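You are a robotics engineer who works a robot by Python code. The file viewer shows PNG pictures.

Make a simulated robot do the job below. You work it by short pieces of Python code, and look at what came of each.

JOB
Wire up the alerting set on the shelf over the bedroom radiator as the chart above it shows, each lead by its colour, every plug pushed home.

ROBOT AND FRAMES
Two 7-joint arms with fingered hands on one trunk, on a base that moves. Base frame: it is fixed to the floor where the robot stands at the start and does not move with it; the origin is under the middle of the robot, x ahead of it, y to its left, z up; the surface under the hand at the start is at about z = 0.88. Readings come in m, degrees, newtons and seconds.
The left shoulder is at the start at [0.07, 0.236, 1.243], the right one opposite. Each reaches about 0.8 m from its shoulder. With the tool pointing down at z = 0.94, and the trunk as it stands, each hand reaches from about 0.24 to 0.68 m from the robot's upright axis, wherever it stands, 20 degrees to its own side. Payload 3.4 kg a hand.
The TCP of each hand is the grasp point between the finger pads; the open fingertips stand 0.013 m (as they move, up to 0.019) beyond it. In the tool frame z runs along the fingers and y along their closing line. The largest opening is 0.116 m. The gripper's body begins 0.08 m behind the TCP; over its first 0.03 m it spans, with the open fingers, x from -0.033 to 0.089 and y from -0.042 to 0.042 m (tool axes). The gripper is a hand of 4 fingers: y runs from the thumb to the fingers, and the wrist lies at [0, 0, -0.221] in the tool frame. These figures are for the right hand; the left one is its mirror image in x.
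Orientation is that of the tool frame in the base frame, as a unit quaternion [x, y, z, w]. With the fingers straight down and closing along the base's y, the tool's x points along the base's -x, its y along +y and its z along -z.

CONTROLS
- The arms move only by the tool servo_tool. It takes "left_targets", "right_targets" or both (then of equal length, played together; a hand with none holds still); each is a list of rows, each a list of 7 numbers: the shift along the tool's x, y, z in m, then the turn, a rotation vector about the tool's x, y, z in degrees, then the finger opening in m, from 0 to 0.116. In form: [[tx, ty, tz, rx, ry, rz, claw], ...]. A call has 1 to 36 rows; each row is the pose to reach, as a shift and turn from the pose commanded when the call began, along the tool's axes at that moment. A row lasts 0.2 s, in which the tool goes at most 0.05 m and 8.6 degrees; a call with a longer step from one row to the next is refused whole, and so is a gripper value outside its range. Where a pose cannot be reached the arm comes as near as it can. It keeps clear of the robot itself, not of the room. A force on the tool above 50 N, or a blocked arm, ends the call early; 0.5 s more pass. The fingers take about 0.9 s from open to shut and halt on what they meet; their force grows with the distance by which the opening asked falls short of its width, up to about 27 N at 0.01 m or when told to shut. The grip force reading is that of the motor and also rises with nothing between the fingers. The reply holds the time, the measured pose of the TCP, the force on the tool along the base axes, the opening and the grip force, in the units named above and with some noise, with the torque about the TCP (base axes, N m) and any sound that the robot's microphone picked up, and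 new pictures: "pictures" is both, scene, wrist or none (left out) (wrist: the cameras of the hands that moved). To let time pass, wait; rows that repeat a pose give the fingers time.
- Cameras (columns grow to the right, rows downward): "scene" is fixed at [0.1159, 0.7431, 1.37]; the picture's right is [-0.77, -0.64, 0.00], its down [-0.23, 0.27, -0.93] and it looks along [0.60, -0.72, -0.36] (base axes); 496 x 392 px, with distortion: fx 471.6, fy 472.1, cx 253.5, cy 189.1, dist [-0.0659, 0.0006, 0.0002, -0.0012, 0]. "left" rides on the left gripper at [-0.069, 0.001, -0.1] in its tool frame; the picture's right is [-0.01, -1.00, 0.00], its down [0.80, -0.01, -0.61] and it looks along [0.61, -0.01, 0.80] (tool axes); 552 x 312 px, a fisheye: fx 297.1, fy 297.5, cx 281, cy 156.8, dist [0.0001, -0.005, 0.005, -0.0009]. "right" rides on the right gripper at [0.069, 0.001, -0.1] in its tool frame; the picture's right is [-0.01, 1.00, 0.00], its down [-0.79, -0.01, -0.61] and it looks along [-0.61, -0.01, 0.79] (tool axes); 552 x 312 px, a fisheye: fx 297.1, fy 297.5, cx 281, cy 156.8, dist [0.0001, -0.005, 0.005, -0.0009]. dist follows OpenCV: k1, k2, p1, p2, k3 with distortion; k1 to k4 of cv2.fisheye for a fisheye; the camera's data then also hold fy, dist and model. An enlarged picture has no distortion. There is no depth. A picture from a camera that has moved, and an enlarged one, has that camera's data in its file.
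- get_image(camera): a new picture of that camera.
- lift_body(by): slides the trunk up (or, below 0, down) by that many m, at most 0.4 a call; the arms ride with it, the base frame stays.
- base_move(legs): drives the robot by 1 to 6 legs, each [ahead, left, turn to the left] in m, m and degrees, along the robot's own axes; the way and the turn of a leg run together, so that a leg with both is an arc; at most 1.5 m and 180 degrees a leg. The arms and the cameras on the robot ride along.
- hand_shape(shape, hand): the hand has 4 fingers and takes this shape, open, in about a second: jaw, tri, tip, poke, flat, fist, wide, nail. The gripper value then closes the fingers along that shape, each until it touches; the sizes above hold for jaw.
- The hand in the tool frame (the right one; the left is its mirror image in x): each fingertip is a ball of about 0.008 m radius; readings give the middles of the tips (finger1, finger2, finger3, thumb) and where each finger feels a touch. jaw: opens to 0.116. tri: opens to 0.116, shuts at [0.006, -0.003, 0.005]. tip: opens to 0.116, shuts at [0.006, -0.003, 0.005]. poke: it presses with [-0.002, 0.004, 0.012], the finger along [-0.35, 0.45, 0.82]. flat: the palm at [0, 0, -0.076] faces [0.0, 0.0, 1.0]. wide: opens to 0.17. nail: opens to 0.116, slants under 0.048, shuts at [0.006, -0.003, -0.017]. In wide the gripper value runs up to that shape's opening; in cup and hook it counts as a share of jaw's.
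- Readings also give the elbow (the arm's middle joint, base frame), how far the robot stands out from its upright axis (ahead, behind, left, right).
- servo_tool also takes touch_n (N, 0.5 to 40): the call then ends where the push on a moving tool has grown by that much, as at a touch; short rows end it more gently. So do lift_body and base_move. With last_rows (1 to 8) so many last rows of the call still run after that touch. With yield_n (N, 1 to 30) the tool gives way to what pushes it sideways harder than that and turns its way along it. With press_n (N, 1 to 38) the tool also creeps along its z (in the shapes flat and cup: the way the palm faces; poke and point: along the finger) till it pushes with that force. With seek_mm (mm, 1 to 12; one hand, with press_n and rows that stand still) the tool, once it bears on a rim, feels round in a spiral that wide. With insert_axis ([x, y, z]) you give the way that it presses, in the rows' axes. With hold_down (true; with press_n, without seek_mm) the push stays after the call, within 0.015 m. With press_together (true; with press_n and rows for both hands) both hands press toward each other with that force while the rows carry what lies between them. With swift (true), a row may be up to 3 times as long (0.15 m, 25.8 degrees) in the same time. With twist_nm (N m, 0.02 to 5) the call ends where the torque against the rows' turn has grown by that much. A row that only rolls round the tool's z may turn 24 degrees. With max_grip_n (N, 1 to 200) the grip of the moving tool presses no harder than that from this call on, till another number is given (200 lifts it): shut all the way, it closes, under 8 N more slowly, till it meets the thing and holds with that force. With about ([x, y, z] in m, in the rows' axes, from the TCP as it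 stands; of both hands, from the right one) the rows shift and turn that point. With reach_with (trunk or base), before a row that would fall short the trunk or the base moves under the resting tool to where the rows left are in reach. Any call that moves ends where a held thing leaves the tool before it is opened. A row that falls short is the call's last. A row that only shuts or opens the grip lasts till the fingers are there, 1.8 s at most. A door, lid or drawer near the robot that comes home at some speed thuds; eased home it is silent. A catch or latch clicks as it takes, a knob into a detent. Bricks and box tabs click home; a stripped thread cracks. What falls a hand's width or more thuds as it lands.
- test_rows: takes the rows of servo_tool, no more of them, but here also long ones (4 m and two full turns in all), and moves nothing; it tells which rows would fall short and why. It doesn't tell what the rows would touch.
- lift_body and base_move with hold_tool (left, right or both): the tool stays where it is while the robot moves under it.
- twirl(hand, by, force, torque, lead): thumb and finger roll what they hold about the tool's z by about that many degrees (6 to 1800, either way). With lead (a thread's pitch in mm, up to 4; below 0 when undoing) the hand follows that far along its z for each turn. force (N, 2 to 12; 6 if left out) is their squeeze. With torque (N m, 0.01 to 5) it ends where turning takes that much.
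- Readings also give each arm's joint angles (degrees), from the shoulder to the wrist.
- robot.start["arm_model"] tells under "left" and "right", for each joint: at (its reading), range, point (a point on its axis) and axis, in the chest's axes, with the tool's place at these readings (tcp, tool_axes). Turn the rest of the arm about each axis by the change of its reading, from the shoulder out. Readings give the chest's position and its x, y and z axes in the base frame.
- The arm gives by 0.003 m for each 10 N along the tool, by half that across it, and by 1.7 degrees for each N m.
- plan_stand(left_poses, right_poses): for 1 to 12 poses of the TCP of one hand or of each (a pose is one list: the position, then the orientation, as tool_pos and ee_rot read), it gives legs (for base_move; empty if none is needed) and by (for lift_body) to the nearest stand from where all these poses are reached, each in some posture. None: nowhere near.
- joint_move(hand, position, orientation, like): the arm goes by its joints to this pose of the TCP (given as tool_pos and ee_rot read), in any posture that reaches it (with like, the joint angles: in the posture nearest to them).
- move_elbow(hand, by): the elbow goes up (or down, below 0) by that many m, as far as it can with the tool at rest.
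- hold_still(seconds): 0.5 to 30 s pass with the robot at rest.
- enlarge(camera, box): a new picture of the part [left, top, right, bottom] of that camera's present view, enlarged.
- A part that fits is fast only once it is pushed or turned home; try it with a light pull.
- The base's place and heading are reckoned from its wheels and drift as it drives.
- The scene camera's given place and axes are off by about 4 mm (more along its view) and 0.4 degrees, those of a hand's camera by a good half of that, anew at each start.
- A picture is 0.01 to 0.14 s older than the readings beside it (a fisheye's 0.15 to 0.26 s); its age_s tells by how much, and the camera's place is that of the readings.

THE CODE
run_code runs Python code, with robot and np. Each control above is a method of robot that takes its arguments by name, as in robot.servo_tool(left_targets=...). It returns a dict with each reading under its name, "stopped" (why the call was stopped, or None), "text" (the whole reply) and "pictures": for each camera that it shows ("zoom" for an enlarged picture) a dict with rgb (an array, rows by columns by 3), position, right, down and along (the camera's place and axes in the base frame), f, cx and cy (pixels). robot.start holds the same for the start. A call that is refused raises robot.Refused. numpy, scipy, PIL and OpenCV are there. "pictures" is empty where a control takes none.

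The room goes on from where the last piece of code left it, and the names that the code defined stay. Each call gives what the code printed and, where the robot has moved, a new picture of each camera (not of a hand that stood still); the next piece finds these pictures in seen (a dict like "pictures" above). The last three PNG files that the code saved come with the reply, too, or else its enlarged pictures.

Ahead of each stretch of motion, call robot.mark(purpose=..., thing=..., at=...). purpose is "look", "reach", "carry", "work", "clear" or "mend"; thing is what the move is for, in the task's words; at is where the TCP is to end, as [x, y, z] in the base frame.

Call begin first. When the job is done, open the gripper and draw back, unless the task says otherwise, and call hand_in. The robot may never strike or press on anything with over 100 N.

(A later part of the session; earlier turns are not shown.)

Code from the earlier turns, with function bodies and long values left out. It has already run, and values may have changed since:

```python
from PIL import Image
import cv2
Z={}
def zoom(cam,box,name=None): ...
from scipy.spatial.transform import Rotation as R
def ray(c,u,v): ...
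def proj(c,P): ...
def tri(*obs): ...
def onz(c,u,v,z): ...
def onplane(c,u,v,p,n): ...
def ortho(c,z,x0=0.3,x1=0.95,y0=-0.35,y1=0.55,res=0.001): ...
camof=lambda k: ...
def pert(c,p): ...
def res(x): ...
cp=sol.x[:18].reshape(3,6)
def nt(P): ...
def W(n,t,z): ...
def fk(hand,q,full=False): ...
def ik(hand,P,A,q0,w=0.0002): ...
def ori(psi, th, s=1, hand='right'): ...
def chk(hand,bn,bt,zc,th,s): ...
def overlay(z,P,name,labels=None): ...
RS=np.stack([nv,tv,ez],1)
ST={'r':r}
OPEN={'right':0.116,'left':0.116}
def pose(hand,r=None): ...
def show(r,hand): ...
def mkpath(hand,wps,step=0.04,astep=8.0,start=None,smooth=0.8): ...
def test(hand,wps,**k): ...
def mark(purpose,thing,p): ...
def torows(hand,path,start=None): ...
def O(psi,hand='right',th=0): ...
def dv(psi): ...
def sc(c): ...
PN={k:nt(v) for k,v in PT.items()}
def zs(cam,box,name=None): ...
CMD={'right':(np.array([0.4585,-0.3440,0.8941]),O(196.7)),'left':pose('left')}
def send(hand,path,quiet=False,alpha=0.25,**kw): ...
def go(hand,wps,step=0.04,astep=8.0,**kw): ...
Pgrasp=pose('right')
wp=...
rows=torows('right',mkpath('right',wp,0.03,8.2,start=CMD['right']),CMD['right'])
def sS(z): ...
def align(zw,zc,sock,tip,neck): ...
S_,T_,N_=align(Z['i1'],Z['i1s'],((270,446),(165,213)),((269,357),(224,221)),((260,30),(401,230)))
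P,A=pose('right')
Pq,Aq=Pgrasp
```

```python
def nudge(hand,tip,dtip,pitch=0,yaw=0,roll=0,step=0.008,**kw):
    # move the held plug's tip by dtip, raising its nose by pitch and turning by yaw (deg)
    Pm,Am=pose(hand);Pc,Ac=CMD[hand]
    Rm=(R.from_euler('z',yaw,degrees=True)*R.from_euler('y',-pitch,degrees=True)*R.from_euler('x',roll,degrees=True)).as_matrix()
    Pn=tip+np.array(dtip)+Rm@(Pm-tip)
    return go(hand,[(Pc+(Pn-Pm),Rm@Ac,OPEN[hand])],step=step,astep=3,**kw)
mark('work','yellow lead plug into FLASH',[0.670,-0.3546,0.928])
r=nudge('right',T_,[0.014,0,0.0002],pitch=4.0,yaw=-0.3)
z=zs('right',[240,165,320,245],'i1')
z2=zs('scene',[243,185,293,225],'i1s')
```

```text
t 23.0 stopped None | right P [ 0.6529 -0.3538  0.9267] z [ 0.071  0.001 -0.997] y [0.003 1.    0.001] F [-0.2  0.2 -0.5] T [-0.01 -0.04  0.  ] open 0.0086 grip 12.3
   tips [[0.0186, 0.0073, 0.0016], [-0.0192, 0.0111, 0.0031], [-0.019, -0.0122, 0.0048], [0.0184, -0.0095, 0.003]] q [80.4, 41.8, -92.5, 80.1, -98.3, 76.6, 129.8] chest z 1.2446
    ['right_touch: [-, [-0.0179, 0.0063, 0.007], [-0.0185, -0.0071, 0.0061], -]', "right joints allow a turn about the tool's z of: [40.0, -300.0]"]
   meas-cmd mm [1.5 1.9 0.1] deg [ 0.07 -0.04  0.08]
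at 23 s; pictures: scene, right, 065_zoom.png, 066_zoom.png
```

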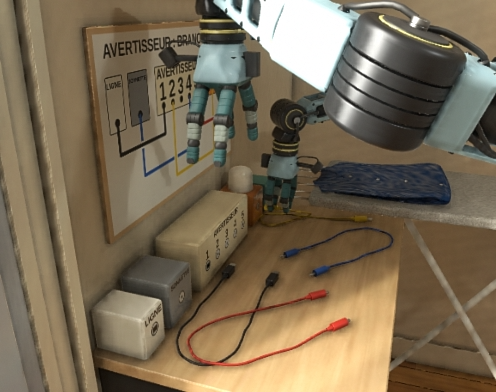

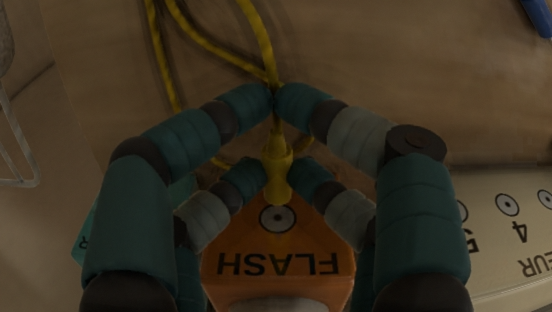

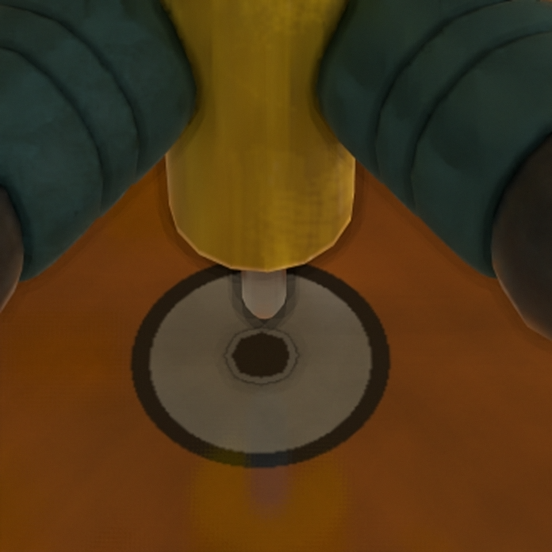

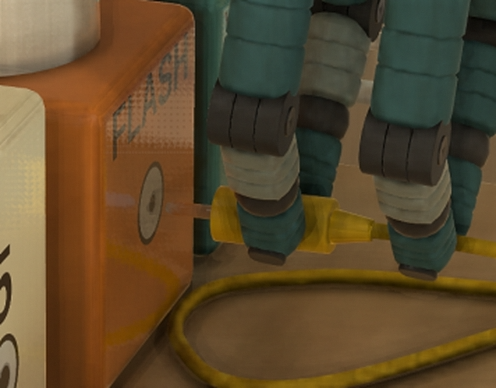

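```python
S_,T_,N_=align(Z['i1'],Z['i1s'],((261,355),(151,203)),((264,313),(165,208)),((264,313),(375,231)))
P0=pose('right')[0].copy()
Pc,Ac=CMD['right']
d=S_-T_
off=np.array([0,d[1],np.clip(d[2],0,0.0015)])
path=[(Pc+off+[0.001,0,0],Ac,0.004)]+[(Pc+off+[0.001+0.002*i,0,0],Ac,0.004) for i in range(1,12)]
r=send('right',path,touch_n=8)
print('advance',(pose('right')[0]-P0)*1000)
z=zs('right',[240,150,320,245],'i1')
z2=zs('scene',[243,185,293,225],'i1s')
```

```text
sock [ 0.7073 -0.3562  0.9228] [2.1, 2.1] 
tip [ 0.7034 -0.3559  0.9218] [1.9, 1.9] 
neck [ 0.6567 -0.352   0.9384] [17.8, 17.8] 
len 0.0498 yaw -4.8 pitch -19.5 sock-tip mm [ 3.9 -0.3  1. ]
t 25.7 stopped stopped in row 11 (right hand): the force on the tool changed by as much as was asked; the commanded pose now lies on the row's line, as far along as the tool got | right P [ 0.6664 -0.3539  0.9274] z [ 0.071  0.001 -0.997] y [0.003 1.    0.001] F [-1.6  0.5 -0.4] T [0.03 0.02 0.  ] open 0.0086 grip 12.8
   tips [[0.0186, 0.0073, 0.0016], [-0.0192, 0.0111, 0.0031], [-0.0189, -0.0122, 0.0046], [0.0184, -0.0095, 0.003]] q [80.3, 39.4, -92.1, 75.2, -97.8, 76.7, 127.2] chest z 1.2446
    ['right_touch: [-, [-0.0187, 0.0055, 0.0056], [-0.0182, -0.007, 0.0056], -]', "right joints allow a turn about the tool's z of: [40.0, -290.0]", "stopped in row 11 (right hand): the force on the tool changed by as much as was asked; the commanded pose now lies on the row's line, as far along as the tool got"]
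   meas-cmd mm [-8.4  1.6 -0.2] deg [ 0.05 -0.03  0.06]
advance [13.4829 -0.1048  0.7   ]
at 26 s; pictures: scene, right, 069_zoom.png, 070_zoom.png
```

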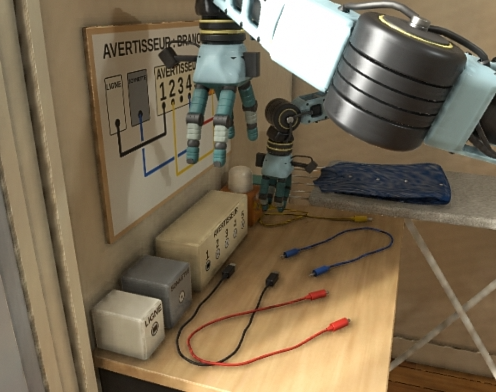

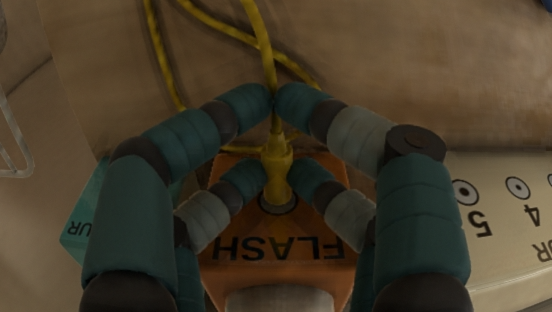

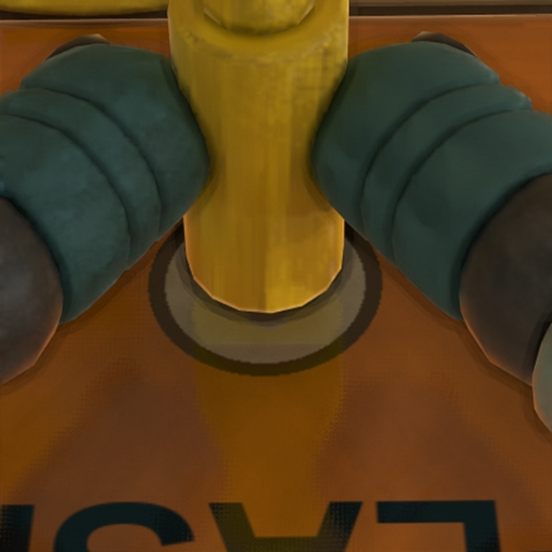

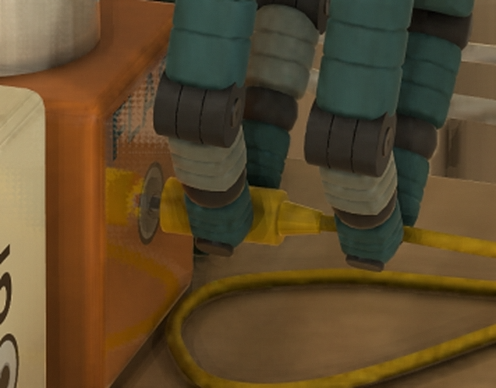

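```python
P0=pose('right')[0].copy()
CMD['right']=(CMD['right'][0]-np.array([0,0.0015,0]),CMD['right'][1])
Pc,Ac=CMD['right']
path=[(Pc+[0.001*i,0,0],Ac,0.0) for i in range(0,11)]
r=send('right',path,touch_n=18)
print('advance',(pose('right')[0]-P0)*1000)
z=zs('right',[240,150,320,245],'i1')
z2=zs('scene',[243,185,293,225],'i1s')
```

```text
t 28.2 stopped None | right P [ 0.6701 -0.3539  0.9271] z [ 0.067 -0.001 -0.998] y [ 0.006  1.    -0.   ] F [-16.3  -1.6  -0.7] T [-0.01  0.07 -0.03] open 0.0084 grip 27.0
   tips [[0.0186, 0.0063, 0.0014], [-0.0185, 0.0111, 0.0039], [-0.0189, -0.0122, 0.0046], [0.0184, -0.0095, 0.003]] q [80.2, 37.1, -91.9, 71.2, -97.3, 77.0, 125.4] chest z 1.2448
    ['right_touch: [-, [-0.0179, 0.0064, 0.0065], [-0.0178, -0.0072, 0.0062], -]', "right joints allow a turn about the tool's z of: [50.0, -290.0]", 'heard: snap']
   meas-cmd mm [-6.2  1.5 -0.3] deg [-0.04  0.23 -0.1 ]
advance [ 3.7695  0.033  -0.3   ]
at 28 s; pictures: scene, right, 073_zoom.png, 074_zoom.png
```

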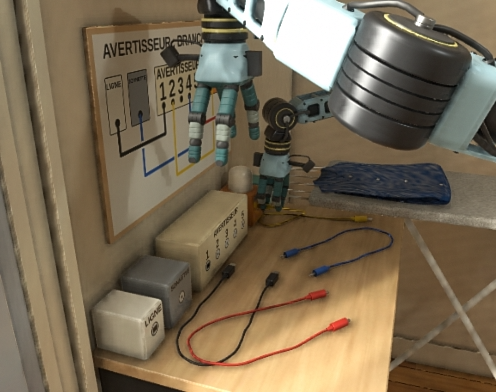

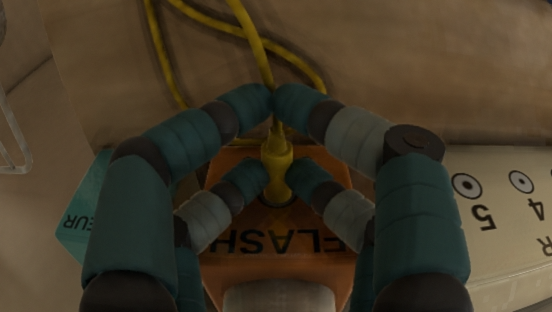

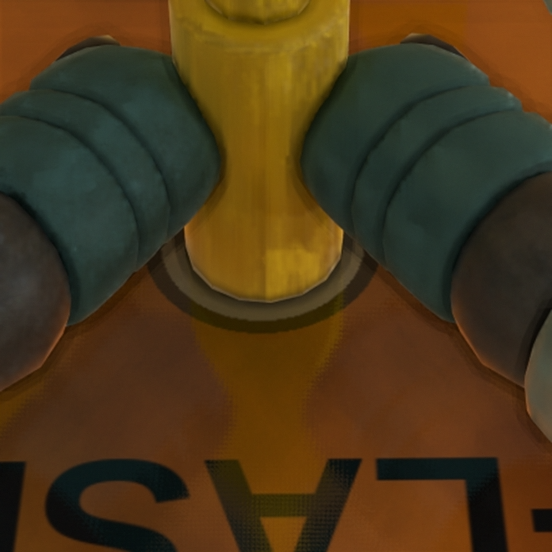

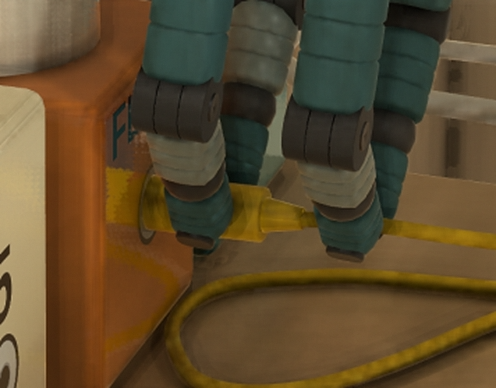

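```python
CMD['right']=(path[-1][0],path[-1][1])
Pc,Ac=CMD['right'];P0=pose('right')[0].copy()
r=send('right',[(Pc-[0.004,0,0],Ac,0.0),(Pc-[0.0068,0,0],Ac,0.0),(Pc-[0.0068,0,0],Ac,0.0),(Pc-[0.0068,0,0],Ac,0.0)],alpha=0)
print('moved',(pose('right')[0]-P0)*1000)
z=zs('right',[240,150,320,245],'i1')
```

```text
t 29.1 stopped None | right P [ 0.6706 -0.354   0.9272] z [ 0.074  0.002 -0.997] y [0.006 1.    0.003] F [-2.9  0.8 -0.5] T [0.02 0.02 0.  ] open 0.0084 grip 27.2
   tips [[0.0186, 0.0063, 0.0014], [-0.0185, 0.0111, 0.0039], [-0.0189, -0.0122, 0.0046], [0.0184, -0.0095, 0.003]] q [80.3, 38.5, -91.8, 73.7, -97.7, 76.7, 126.5] chest z 1.2444
    ['left_mean force: [-0.19, -0.27, -0.15]', 'right_mean force: [-3.64, -1.31, 0.66]', 'right_touch: [-, [-0.0175, 0.0057, 0.0063], [-0.0181, -0.007, 0.006], -]', "right joints allow a turn about the tool's z of: [40.0, -290.0]"]
   meas-cmd mm [ 1.1  1.4 -0.2] deg [ 0.13 -0.15 -0.09]
moved [ 0.5022 -0.0885  0.1   ]
at 29 s; pictures: scene, 077_zoom.png
```

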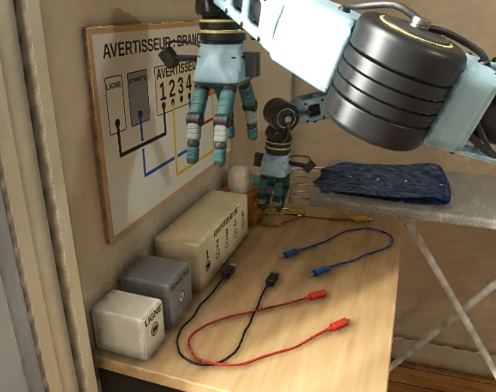

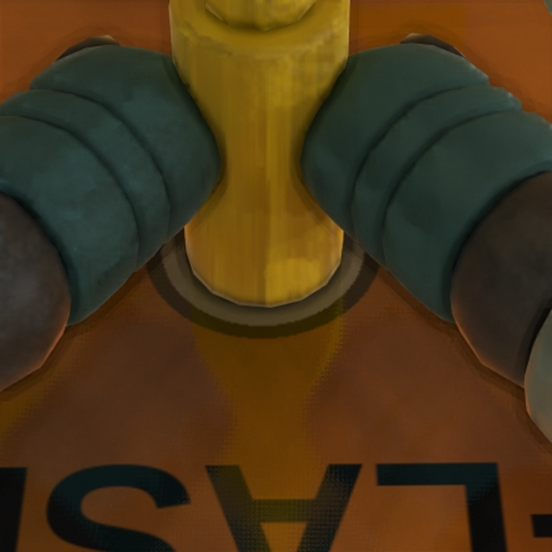

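```python
Pc,Ac=CMD['right'];P0=pose('right')[0].copy()
r=send('right',[(Pc-[0.0035,0,0],Ac,0.0)]*3,alpha=0)
print('moved',(pose('right')[0]-P0)*1000)
z=zs('right',[240,150,320,245],'i1')
```

```text
t 29.9 stopped None | right P [ 0.6692 -0.3542  0.9283] z [ 0.077 -0.001 -0.997] y [ 0.006  1.    -0.   ] F [ 6.7 -0.2 -0.5] T [ 0.01 -0.01 -0.01] open 0.0084 grip 26.7
   tips [[0.0186, 0.0063, 0.0014], [-0.0185, 0.0111, 0.0039], [-0.0189, -0.0122, 0.0046], [0.0184, -0.0095, 0.003]] q [80.4, 39.2, -91.8, 75.0, -98.0, 76.6, 127.3] chest z 1.2443
    ['left_mean force: [-0.17, 0.18, -0.16]', 'right_mean force: [4.97, 1.81, -0.35]', 'right_touch: [-, [-0.019, 0.0057, 0.0062], [-0.0178, -0.0069, 0.0059], -]', "right joints allow a turn about the tool's z of: [40.0, -290.0]"]
   meas-cmd mm [3.1 1.3 0.9] deg [-0.03 -0.35 -0.1 ]
moved [-1.4655 -0.18    1.1   ]
at 30 s; pictures: scene, 080_zoom.png
```

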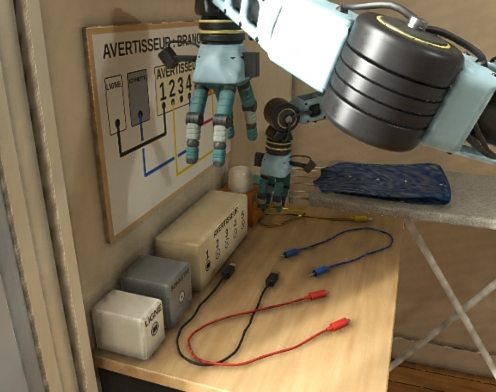

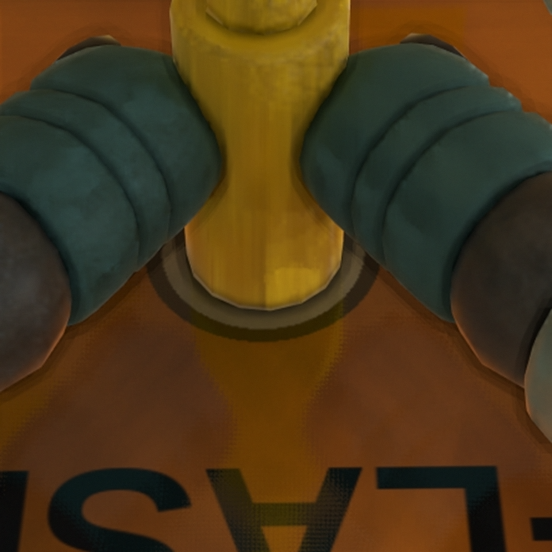

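```python
def top(name='a.png',z=0.884,box=(0.33,0.76,-0.52,0.22),res=0.0007,tiles=([150,190,290,380],[250,190,410,310],[250,270,410,380])):
    acc=None
    for b in ([80,150,420,392],)+tuple(tiles):
        c=sS(zs('scene',list(b)))
        im=ortho(c,z,*box,res=res);m=(ortho(dict(c,rgb=np.full_like(c['rgb'],200)),z,*box,res=res).min(2)>=199)
        if acc is None:acc=im
        else:acc[m]=im[m]
    Image.fromarray(acc).save(name)
top()
```

```text
at 30 s; pictures: a.png
```

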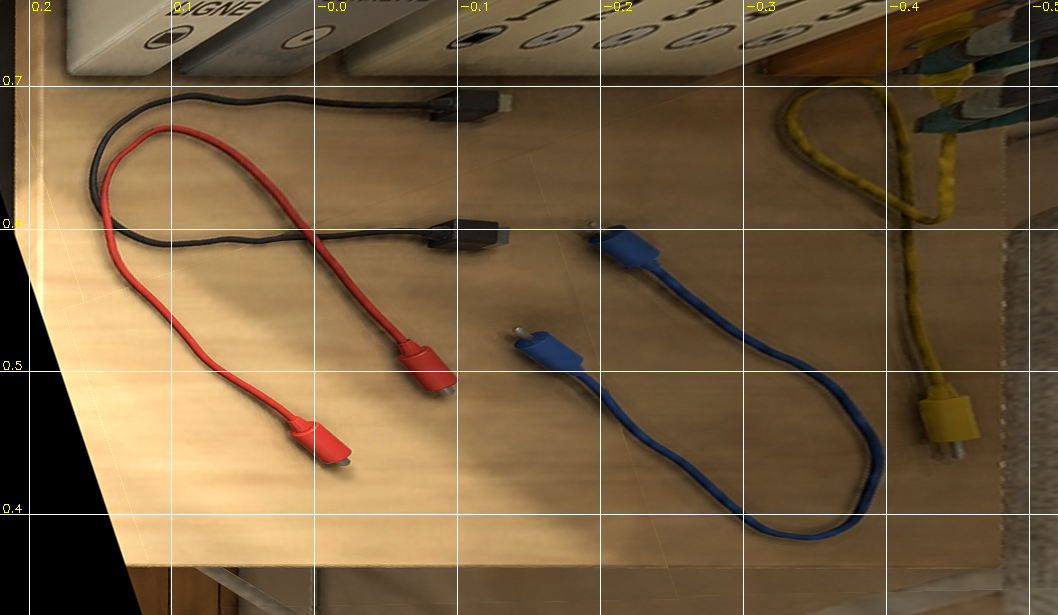

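```python
Pc,Ac=CMD['right']
mark('clear','yellow lead plug in FLASH',Pc+[-0.01,0,0.04])
r=send('right',[(Pc+[0.002,0,0],Ac,0.014),(Pc+[0.002,0,0],Ac,0.028),(Pc+[0.001,0,0.008],Ac,0.028),(Pc+[-0.006,0,0.028],Ac,0.028)],quiet=True)
psi=54.6;Pg=PN['bA_neck']+0.003*dv(psi)
mark('reach','blue lead plug',[Pg[0],Pg[1],0.8945])
r=go('right',[([0.62,-0.32,0.975],O(20),0.03),([Pg[0],Pg[1]-0.01,0.955],O(psi),0.03),([Pg[0],Pg[1],0.928],O(psi),0.03)],step=0.03)
z=zs('right',[225,75,335,205],'p1')
z2=zs('scene',[235,180,315,240],'i1s')
```

```text
t 34.0 stopped None | right P [ 0.5741 -0.2257  0.9274] z [-0.001 -0.002 -1.   ] y [-0.819  0.574 -0.   ] F [0.6 0.3 1. ] T [ 0.01 -0.04 -0.01] open 0.0302 grip 0.1
   tips [[0.0196, 0.0231, 0.0052], [-0.0188, 0.023, 0.0042], [-0.0191, -0.0229, 0.0047], [0.0183, -0.0227, 0.005]] q [80.1, 31.8, -93.7, 93.3, -99.2, 81.6, 97.6] chest z 1.2442
    ["right joints allow a turn about the tool's z of: [70.0, -270.0]"]
   meas-cmd mm [ 1.4  1.4 -0.6] deg [-0.14  0.08  0.38]
at 34 s; pictures: scene, right, 088_zoom.png, 089_zoom.png
```

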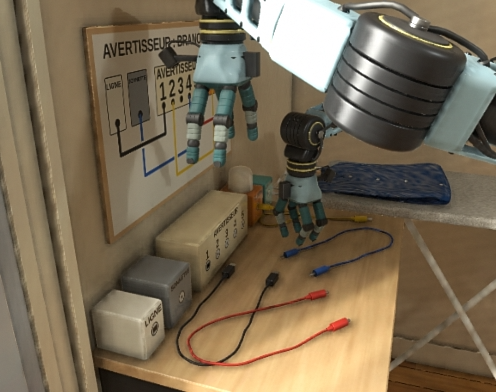

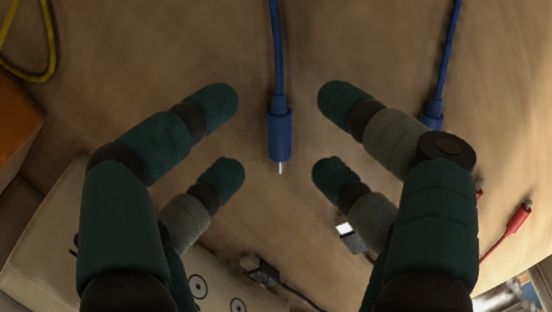

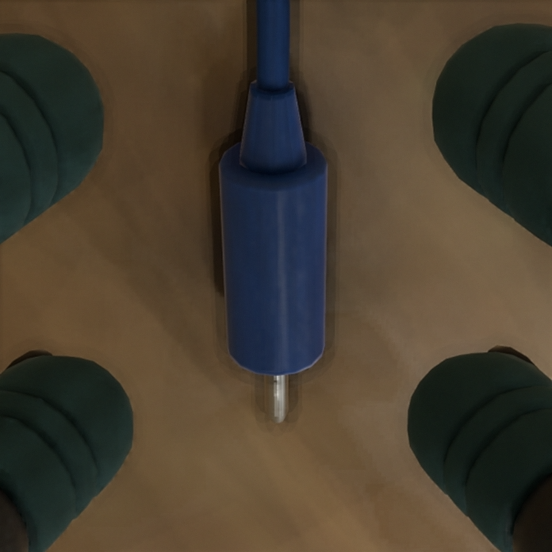

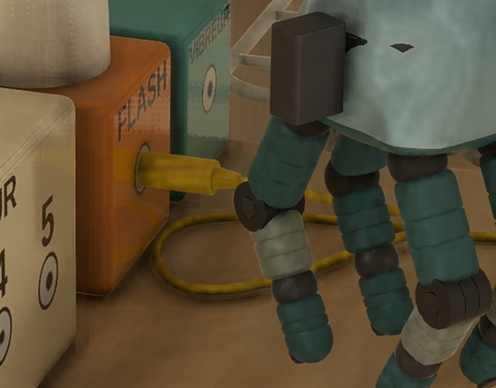

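```python
def measure_plug(z,tip,neck,h=0.8875):
    a=onz(z,*tip,h);b=onz(z,*neck,h);d=a-b;psi=np.degrees(np.arctan2(d[1],d[0]))
    print('tip',a,'neck',b,'len %.4f psi %.1f'%(np.linalg.norm(d),psi));return a,b,psi
def grasp(hand,neck,psi,ahead=0.002,lat=0.001,zg=0.8948,op=0.028,close=0.0,lift=0.03):
    Pm,Am=pose(hand);Pc,Ac=CMD[hand];A=O(psi,hand)
    Pg=neck+ahead*dv(psi)+lat*A[:,1];Pg[2]=zg
    Pg[:2]-=0.6*(Pm-Pc)[:2]
    path=mkpath(hand,[(Pg+[0,0,0.012],A,op),(Pg,A,op)],step=0.014,astep=5,start=CMD[hand])
    path+=[(Pg,A,close)]
    r=send(hand,path)
    return r
a,b,psi=measure_plug(Z['p1'],(280,419),(272,88))
mark('reach','blue lead plug',[b[0],b[1],0.8948])
r=grasp('right',b,psi,close=0.004)
z=zs('right',[200,90,360,230],'p3')
```

```text
tip [ 0.605  -0.1833  0.8875] neck [ 0.5742 -0.2279  0.8875] len 0.0542 psi 55.4
t 36.8 stopped None | right P [ 0.5726 -0.2258  0.8948] z [-0.001  0.002 -1.   ] y [-0.822  0.569  0.002] F [-0.1  0.1  0.4] T [ 0.02 -0.02  0.02] open 0.0068 grip 9.6
   tips [[0.0194, 0.0053, 0.0027], [-0.0195, 0.0118, 0.0033], [-0.0185, -0.0122, 0.0039], [0.018, -0.0072, 0.0029]] q [77.0, 30.8, -95.3, 90.8, -101.7, 78.2, 96.5] chest z 1.2441
    ['right_touch: [-, [-0.0178, 0.0074, 0.0059], [-0.0193, -0.0066, 0.0059], -]', "right joints allow a turn about the tool's z of: [80.0, -260.0]"]
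   meas-cmd mm [-1.3  0.5  0. ] deg [ 0.11  0.03 -0.1 ]
at 37 s; pictures: scene, right, 092_zoom.png
```

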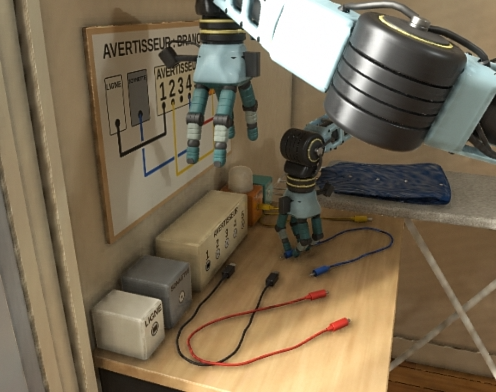

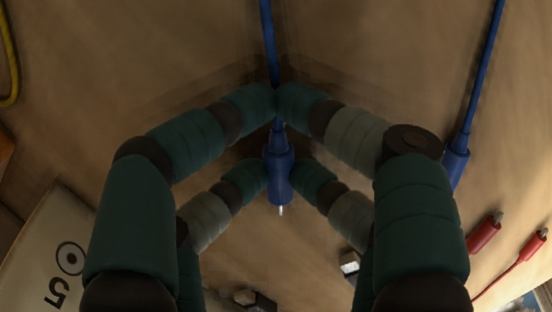

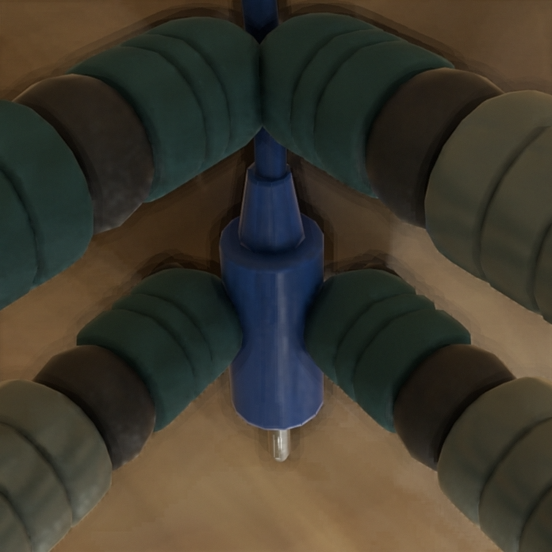

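```python
Pc,Ac=CMD['right']
wp=[(Pc+[0,0,0.012],Ac,0.0),(Pc+[0.012,0.006,0.034],O(42),0.0),([0.63,-0.2,0.929],O(2,th=2),0.0),([0.646,-0.199,0.927],O(-0.5,th=2),0.0)]
mark('carry','blue lead plug to socket 4',wp[-1][0])
r=go('right',wp,step=0.018,astep=7)
z=zs('right',[220,125,340,255],'i1')
z2=zs('scene',[212,200,282,255],'i1s')
```

```text
t 40.6 stopped None | right P [ 0.6458 -0.1986  0.9266] z [ 0.041  0.    -0.999] y [0.006 1.    0.001] F [ 0.2 -0.4  0.2] T [-0.   -0.03  0.01] open 0.0039 grip 5.3
   tips [[0.0196, 0.0046, 0.0029], [-0.019, 0.012, 0.0045], [-0.0197, -0.0113, 0.0054], [0.0178, -0.0058, 0.003]] q [79.9, 18.9, -91.4, 70.5, -99.4, 80.9, 142.9] chest z 1.2411
    ['right_touch: [-, [-0.0192, 0.0069, 0.0066], [-0.0179, -0.0055, 0.0071], -]', "right joints allow a turn about the tool's z of: [30.0, -310.0]"]
   meas-cmd mm [-0.2  0.4 -0.4] deg [ 0.03 -0.34  0.18]
at 41 s; pictures: scene, right, 095_zoom.png, 096_zoom.png
```

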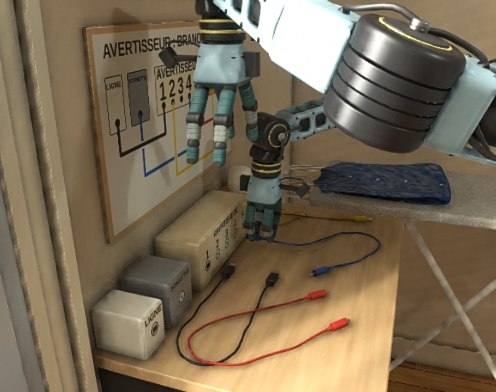

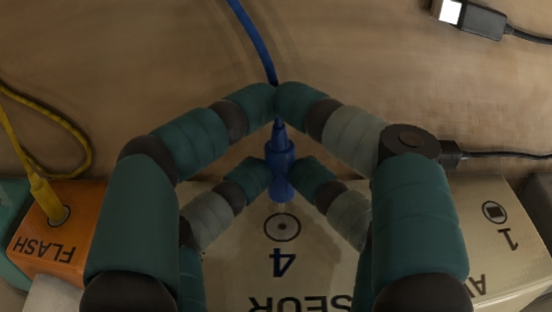

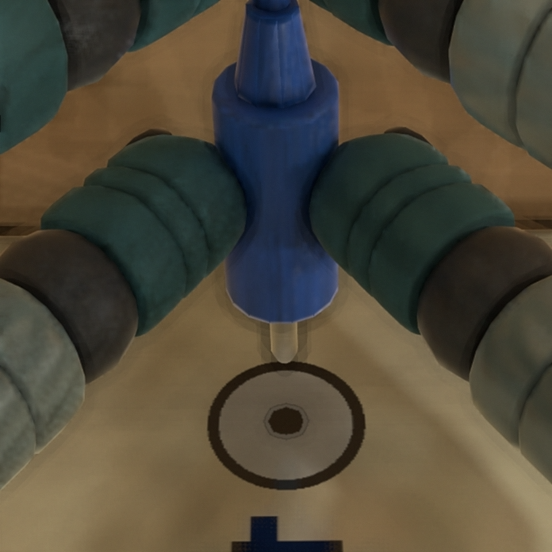

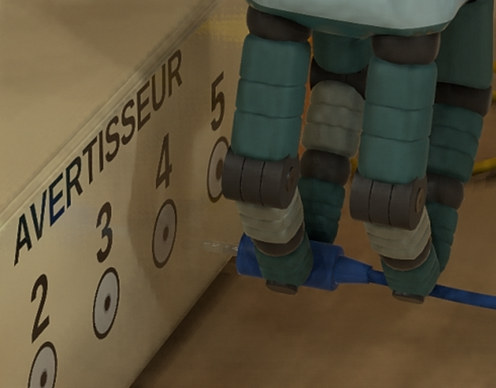

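```python
S_,T_,N_=align(Z['i1'],Z['i1s'],((286,421),(165,233)),((285,357),(205,245)),((272,14),(369,274)))
P,A=pose('right');print('tip in tool',A.T@(T_-P),'neck',A.T@(N_-P))
```

```text
sock [ 0.7068 -0.1989  0.922 ] [1.1, 1.1] 
tip [ 0.6943 -0.1988  0.9206] [1.8, 1.8] 
neck [ 0.6429 -0.1997  0.9181] [1.6, 1.6] 
len 0.0515 yaw 1.0 pitch 2.8 sock-tip mm [12.5 -0.1  1.4]
tip in tool [-0.0483  0.0001  0.008 ] neck [ 0.0032 -0.0011  0.0084]
at 41 s; pictures: none, as the robot has not moved
```

```python
z2=zs('scene',[230,222,272,250],'i1s')
def boost(z,name,s=2):
    im=z['rgb'].astype(float);lo,hi=np.percentile(im,[1,99.7]);im=np.clip((im-lo)/(hi-lo),0,1)**0.9*255
    Image.fromarray(cv2.resize(im.astype(np.uint8),None,fx=s,fy=s,interpolation=cv2.INTER_CUBIC)).save(name)
boost(z2,'a.png')
```

```text
at 41 s; pictures: a.png
```

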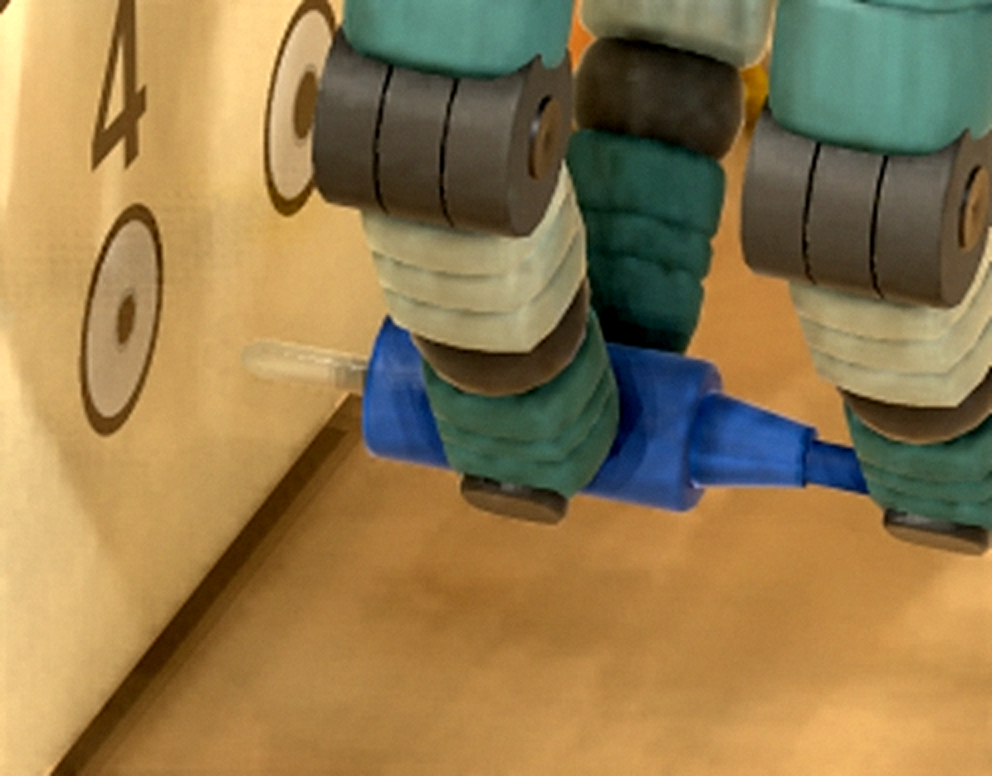

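```python
h=lambda u,v:(u/2-0.25,v/2-0.25)
S_,T_,N_=align(Z['i1'],Z['i1s'],((286,421),h(124,320)),((285,359),h(243,356)),((272,14),h(808,459)))
d=S_-T_
mark('work','blue lead plug into socket 4',[0.673,-0.1986,0.929])
r=nudge('right',T_,[d[0]-0.0035,d[1],d[2]],pitch=-2.2,yaw=-0.8)
z=zs('right',[240,165,320,245],'i1')
z2=zs('scene',[228,222,270,250],'i1s');boost(z2,'a.png');Image.fromarray(z['rgb']).save('b.png')
```

```text
sock [ 0.7068 -0.1989  0.922 ] [1.2, 1.2] 
tip [ 0.6956 -0.1989  0.9203] [1.4, 1.4] 
neck [ 0.6429 -0.1997  0.9179] [1.7, 1.7] 
len 0.0528 yaw 0.9 pitch 2.6 sock-tip mm [11.3 -0.   1.6]
t 41.5 stopped stopped in row 1 (right hand): the held thing left the tool; the commanded pose is now the measured one | right P [ 0.646  -0.1984  0.9269] z [ 0.036 -0.001 -0.999] y [ 0.006  1.    -0.001] F [-0.   0.4 -1.3] T [-0.03  0.   -0.03] open 0.0028 grip 5.8
   tips [[0.0194, 0.0064, 0.0039], [-0.019, 0.012, 0.0045], [-0.0197, -0.0113, 0.0054], [0.0177, -0.006, 0.0043]] q [80.0, 18.8, -91.4, 70.2, -99.3, 81.0, 142.7] chest z 1.2411
    ['right_touch: [-, [-0.0184, 0.0071, 0.008], [-0.0186, -0.0056, 0.0072], -]', "right joints allow a turn about the tool's z of: [30.0, -310.0]", 'stopped in row 1 (right hand): the held thing left the tool; the commanded pose is now the measured one']
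   meas-cmd mm [-8.  -0.2 -3.5] deg [-0.06 -2.21  0.93]
at 42 s; pictures: scene, a.png, b.png
```

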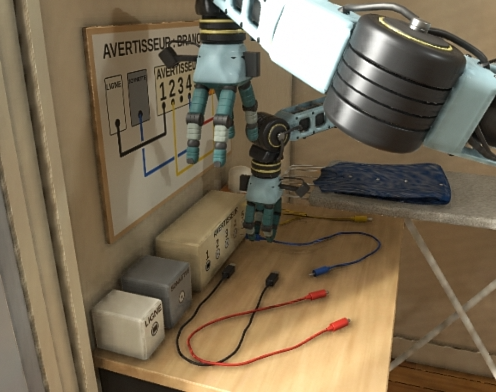

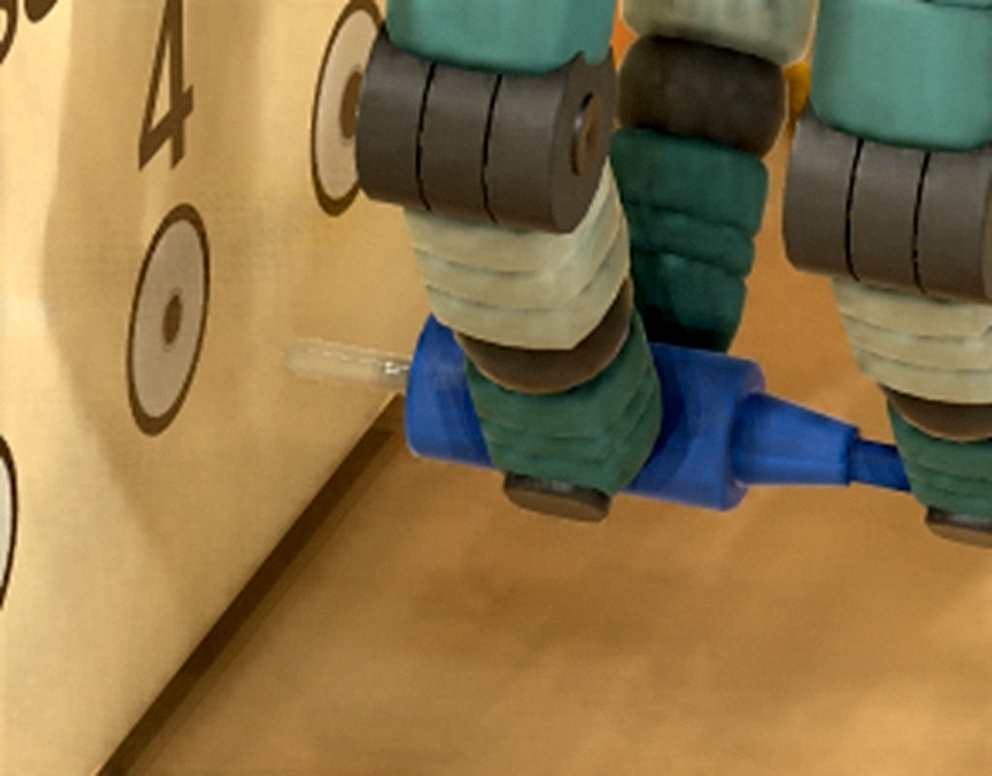

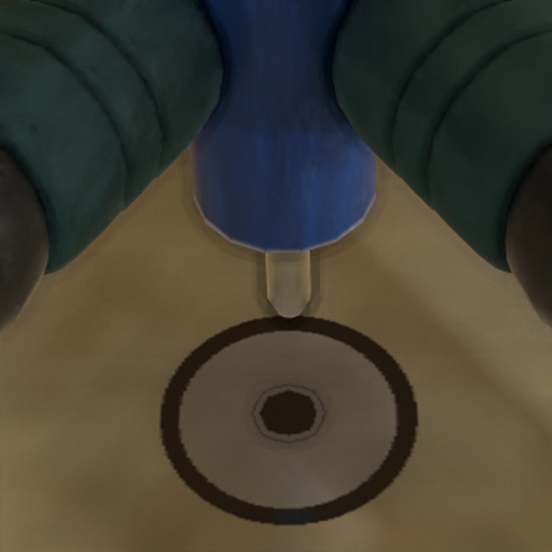

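```python
S_,T_,N_=align(Z['i1'],Z['i1s'],((289,413),h(172,320)),((289,312),h(286,356)),((289,312),h(286,356)))
d=S_-T_
r=nudge('right',T_,[d[0]-0.0035,d[1],d[2]],pitch=-2.0,yaw=-0.8)
z=zs('right',[240,165,320,245],'i1')
z2=zs('scene',[228,222,270,250],'i1s');boost(z2,'a.png');Image.fromarray(z['rgb']).save('b.png')
```

```text
code22:11: RuntimeWarning: invalid value encountered in scalar divide
  print('sock',S_,e1,'\ntip',T_,e2,'\nneck',N_,e3,'\nlen %.4f yaw %.1f pitch %.1f'%(L,np.degrees(np.arctan2(d[1],d[0])),np.degrees(np.arcsin(d[2]/L))),'sock-tip mm',((S_-T_)*1000).round(1))
sock [ 0.7068 -0.199   0.922 ] [1.2, 1.2] 
tip [ 0.6959 -0.1988  0.9202] [1.4, 1.4] 
neck [ 0.6959 -0.1988  0.9202] [1.4, 1.4] 
len 0.0000 yaw 0.0 pitch nan sock-tip mm [10.9 -0.1  1.8]
t 42.5 stopped None | right P [ 0.6528 -0.199   0.93  ] z [ 0.007  0.003 -1.   ] y [0.018 1.    0.003] F [0.1 0.3 0. ] T [0.03 0.01 0.02] open 0.0028 grip 5.3
   tips [[0.0194, 0.0064, 0.0039], [-0.019, 0.012, 0.0045], [-0.0197, -0.0113, 0.0054], [0.0177, -0.006, 0.0043]] q [80.2, 16.4, -90.6, 64.9, -97.5, 82.5, 140.0] chest z 1.2411
    ['right_touch: [-, [-0.0181, 0.0075, 0.008], [-0.0174, -0.0048, 0.0075], -]', "right joints allow a turn about the tool's z of: [30.0, -310.0]"]
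   meas-cmd mm [-0.9 -1.1 -0.4] deg [ 0.21 -0.29  0.1 ]
at 43 s; pictures: scene, right, a.png, b.png
```

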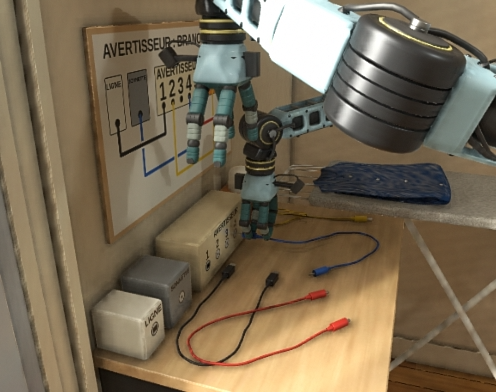

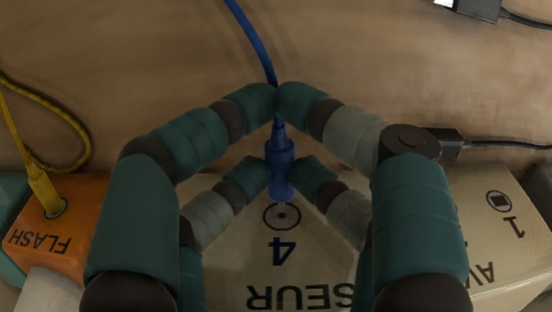

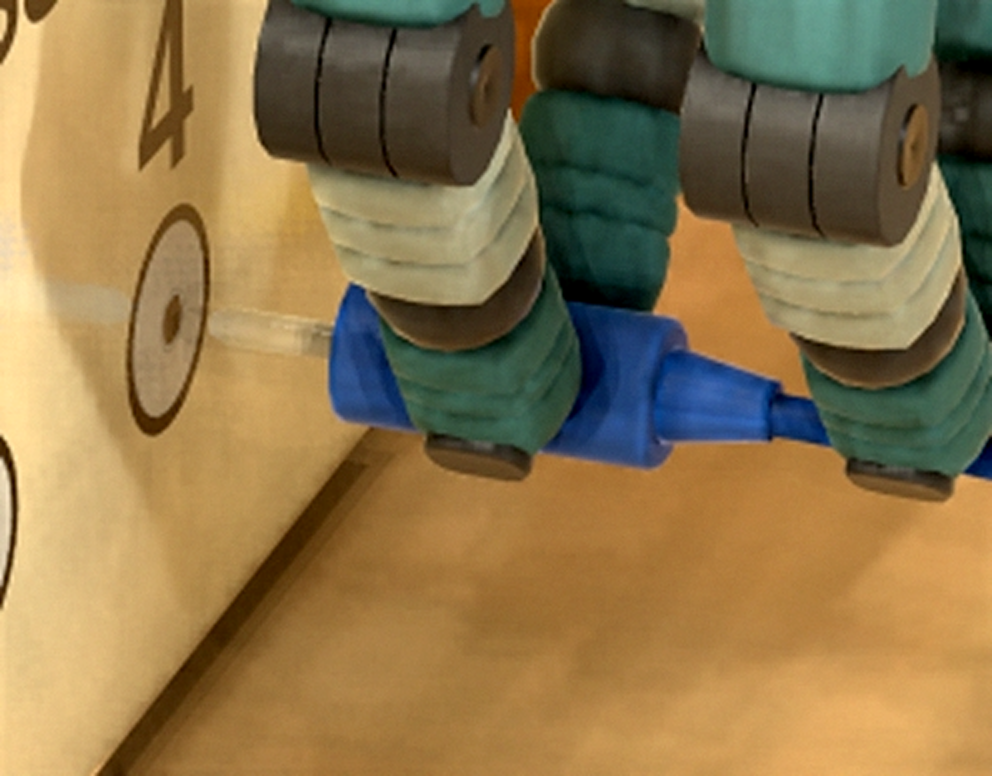

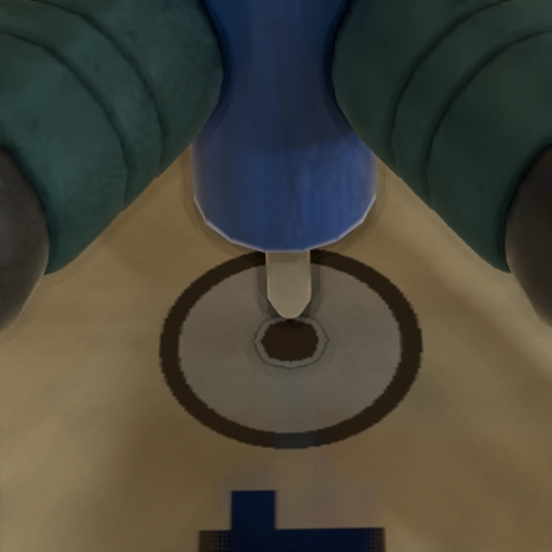

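```python
def push(hand,total,off=(0,0,0),touch=17,fast=0.012,op=0.0):
    P0=pose(hand)[0].copy();Pc,Ac=CMD[hand];xs=[];x=0
    while x<total-1e-6:
        x=min(total,x+(0.0025 if x<fast else 0.0013));xs.append(x)
    path=[(Pc+np.array(off)+[x,0,0],Ac,op) for x in xs]
    r=send(hand,path,touch_n=touch,alpha=0)
    print('advance mm',((pose(hand)[0]-P0)*1000).round(1))
    return r
r=push('right',0.0255,off=(0,0.0002,0))
z=zs('right',[240,150,320,245],'i1')
z2=zs('scene',[222,218,270,252],'i1s')
```

```text
t 46.0 stopped None | right P [ 0.6782 -0.1987  0.9304] z [ 0.006  0.001 -1.   ] y [0.018 1.    0.001] F [ 0.3  0.4 -0.2] T [ 0.    0.01 -0.02] open 0.0002 grip 27.0
   tips [[0.0191, 0.005, 0.0048], [-0.0191, 0.0051, 0.0033], [-0.0192, -0.0043, 0.0046], [0.0187, -0.0031, 0.004]] q [80.4, 11.1, -90.1, 53.3, -96.8, 82.3, 133.7] chest z 1.2411
    ["right joints allow a turn about the tool's z of: [40.0, -300.0]"]
   meas-cmd mm [-0.8 -0.8  0.1] deg [ 0.04 -0.2   0.08]
advance mm [25.4  0.3  0.4]
at 46 s; pictures: scene, right, 108_zoom.png, 109_zoom.png
```

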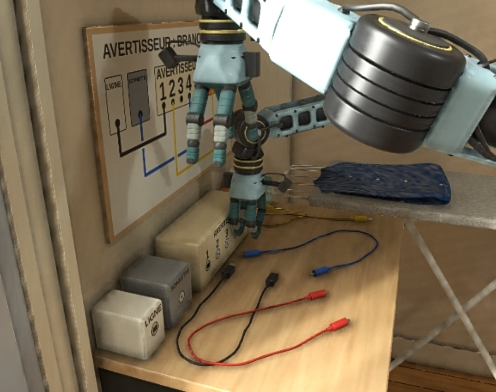

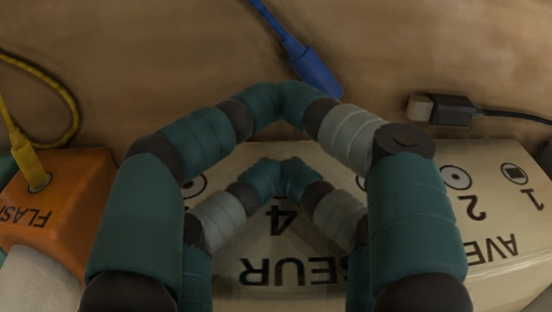

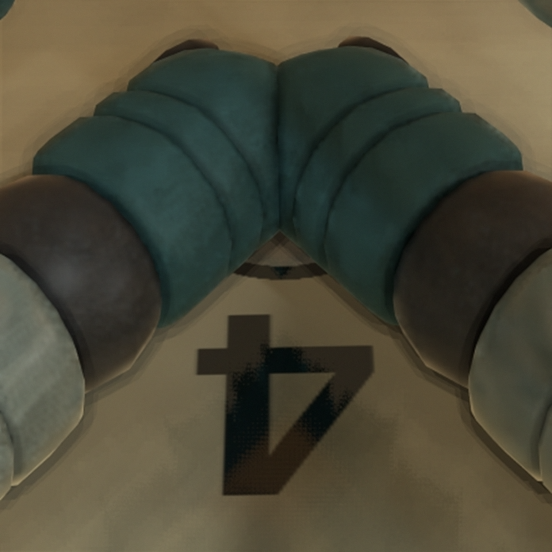

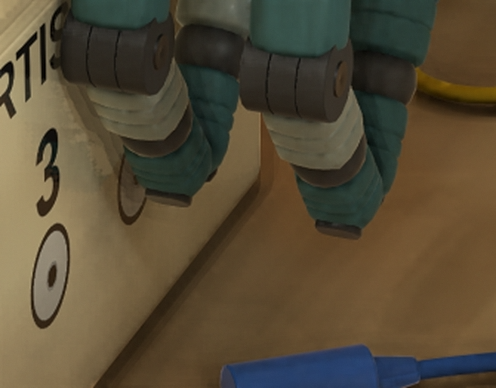

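```python
z=zs('right',[255,5,365,115],'p1')
z2=zs('scene',[225,235,285,275],'p1s')
```

```text
at 46 s; pictures: 111_zoom.png, 112_zoom.png
```

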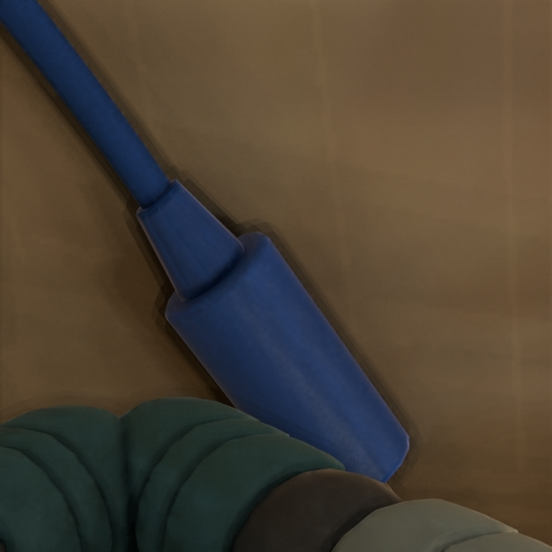

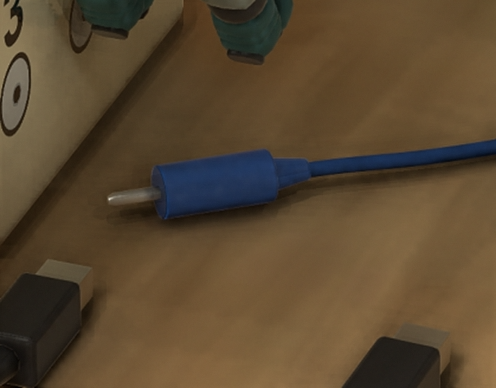

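```python
N_,e=tri((Z['p1'],158,195),(sS(Z['p1s']),308,170));print(N_,e)
a,b,psi=measure_plug(sS(Z['p1s']),(108,200),(308,170),h=N_[2])
Pg=N_+0.002*dv(psi)
mark('mend','blue lead plug',[Pg[0],Pg[1],0.894])
Pc,Ac=CMD['right']
r=go('right',[(Pc+[-0.025,0,0.006],Ac,0.01),([0.61,-0.205,0.955],O(psi*0.6),0.04)],step=0.025)
r=robot.hand_shape(shape='nail',hand='right');ST['r']=r;OPEN['right']=r['right_opening'];show(r,'right')
z=zs('right',[0,0,552,312])
Image.fromarray(robot.get_image(camera='right')['pictures']['right']['rgb']).save('a.png')
```

```text
[ 0.6448 -0.1944  0.8882] [1.0, 1.0]
tip [ 0.6868 -0.1631  0.8882] neck [ 0.6437 -0.1941  0.8882] len 0.0532 psi 35.7
t 47.5 stopped None | right P [ 0.608  -0.2061  0.9545] z [ 0.002 -0.002 -1.   ] y [-0.358  0.934 -0.003] F [-0.4 -0.1 -0.1] T [ 0.01  0.02 -0.03] open 0.0392 grip 0.1
   tips [[0.0186, 0.0282, 0.0047], [-0.0197, 0.0282, 0.0052], [-0.0188, -0.0281, 0.0052], [0.0184, -0.0279, 0.0051]] q [82.2, 24.9, -90.6, 82.6, -96.7, 85.2, 127.0] chest z 1.2411
    ["right joints allow a turn about the tool's z of: [40.0, -290.0]"]
   meas-cmd mm [-2.  -1.1 -0.5] deg [-0.11 -0.11 -0.44]
t 48.4 stopped None | right P [ 0.6081 -0.2057  0.9548] z [-0.002 -0.002 -1.   ] y [-0.361  0.933 -0.001] F [ 0.5 -0.4 -0.8] T [0.   0.   0.03] open 0.116 grip 0.0
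   tips [[0.0186, 0.0658, 0.0052], [-0.0186, 0.065, 0.0053], [-0.0186, -0.064, 0.0058], [0.0183, -0.0652, 0.0048]] q [82.3, 24.7, -90.5, 82.4, -96.6, 85.3, 126.9] chest z 1.2411
at 48 s; pictures: scene, right, a.png
```

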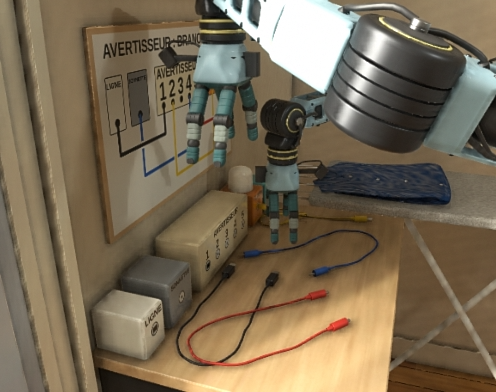

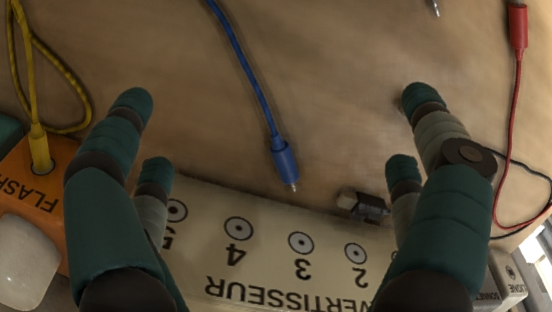

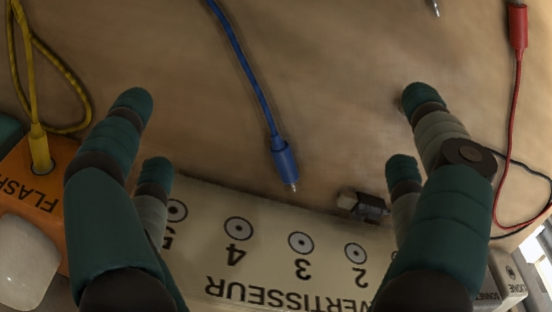

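```python
mark('mend','blue lead plug',[0.644,-0.193,0.88])
r=go('right',[([0.615,-0.203,0.948],O(22),0.06),([0.638,-0.195,0.92],O(22),0.027)],step=0.02)
z=zs('right',[130,40,430,290],'p1')
z2=zs('scene',[215,185,305,270],'p1s')
```

```text
t 50.3 stopped None | right P [ 0.636  -0.1953  0.921 ] z [-0.002 -0.    -1.   ] y [-0.373  0.928  0.001] F [ 0.2 -0.7  0.3] T [ 0.02 -0.02  0.01] open 0.0286 grip 0.0
   tips [[0.0182, 0.0228, -0.0169], [-0.02, 0.0235, -0.0177], [-0.0186, -0.0228, -0.0166], [0.0176, -0.0218, -0.0171]] q [79.3, 17.9, -91.7, 69.2, -97.9, 81.7, 120.2] chest z 1.2411
    ["right joints allow a turn about the tool's z of: [50.0, -290.0]"]
   meas-cmd mm [-2.  -0.3  1. ] deg [-0.    0.11 -0.12]
at 50 s; pictures: scene, right, 119_zoom.png, 120_zoom.png
```

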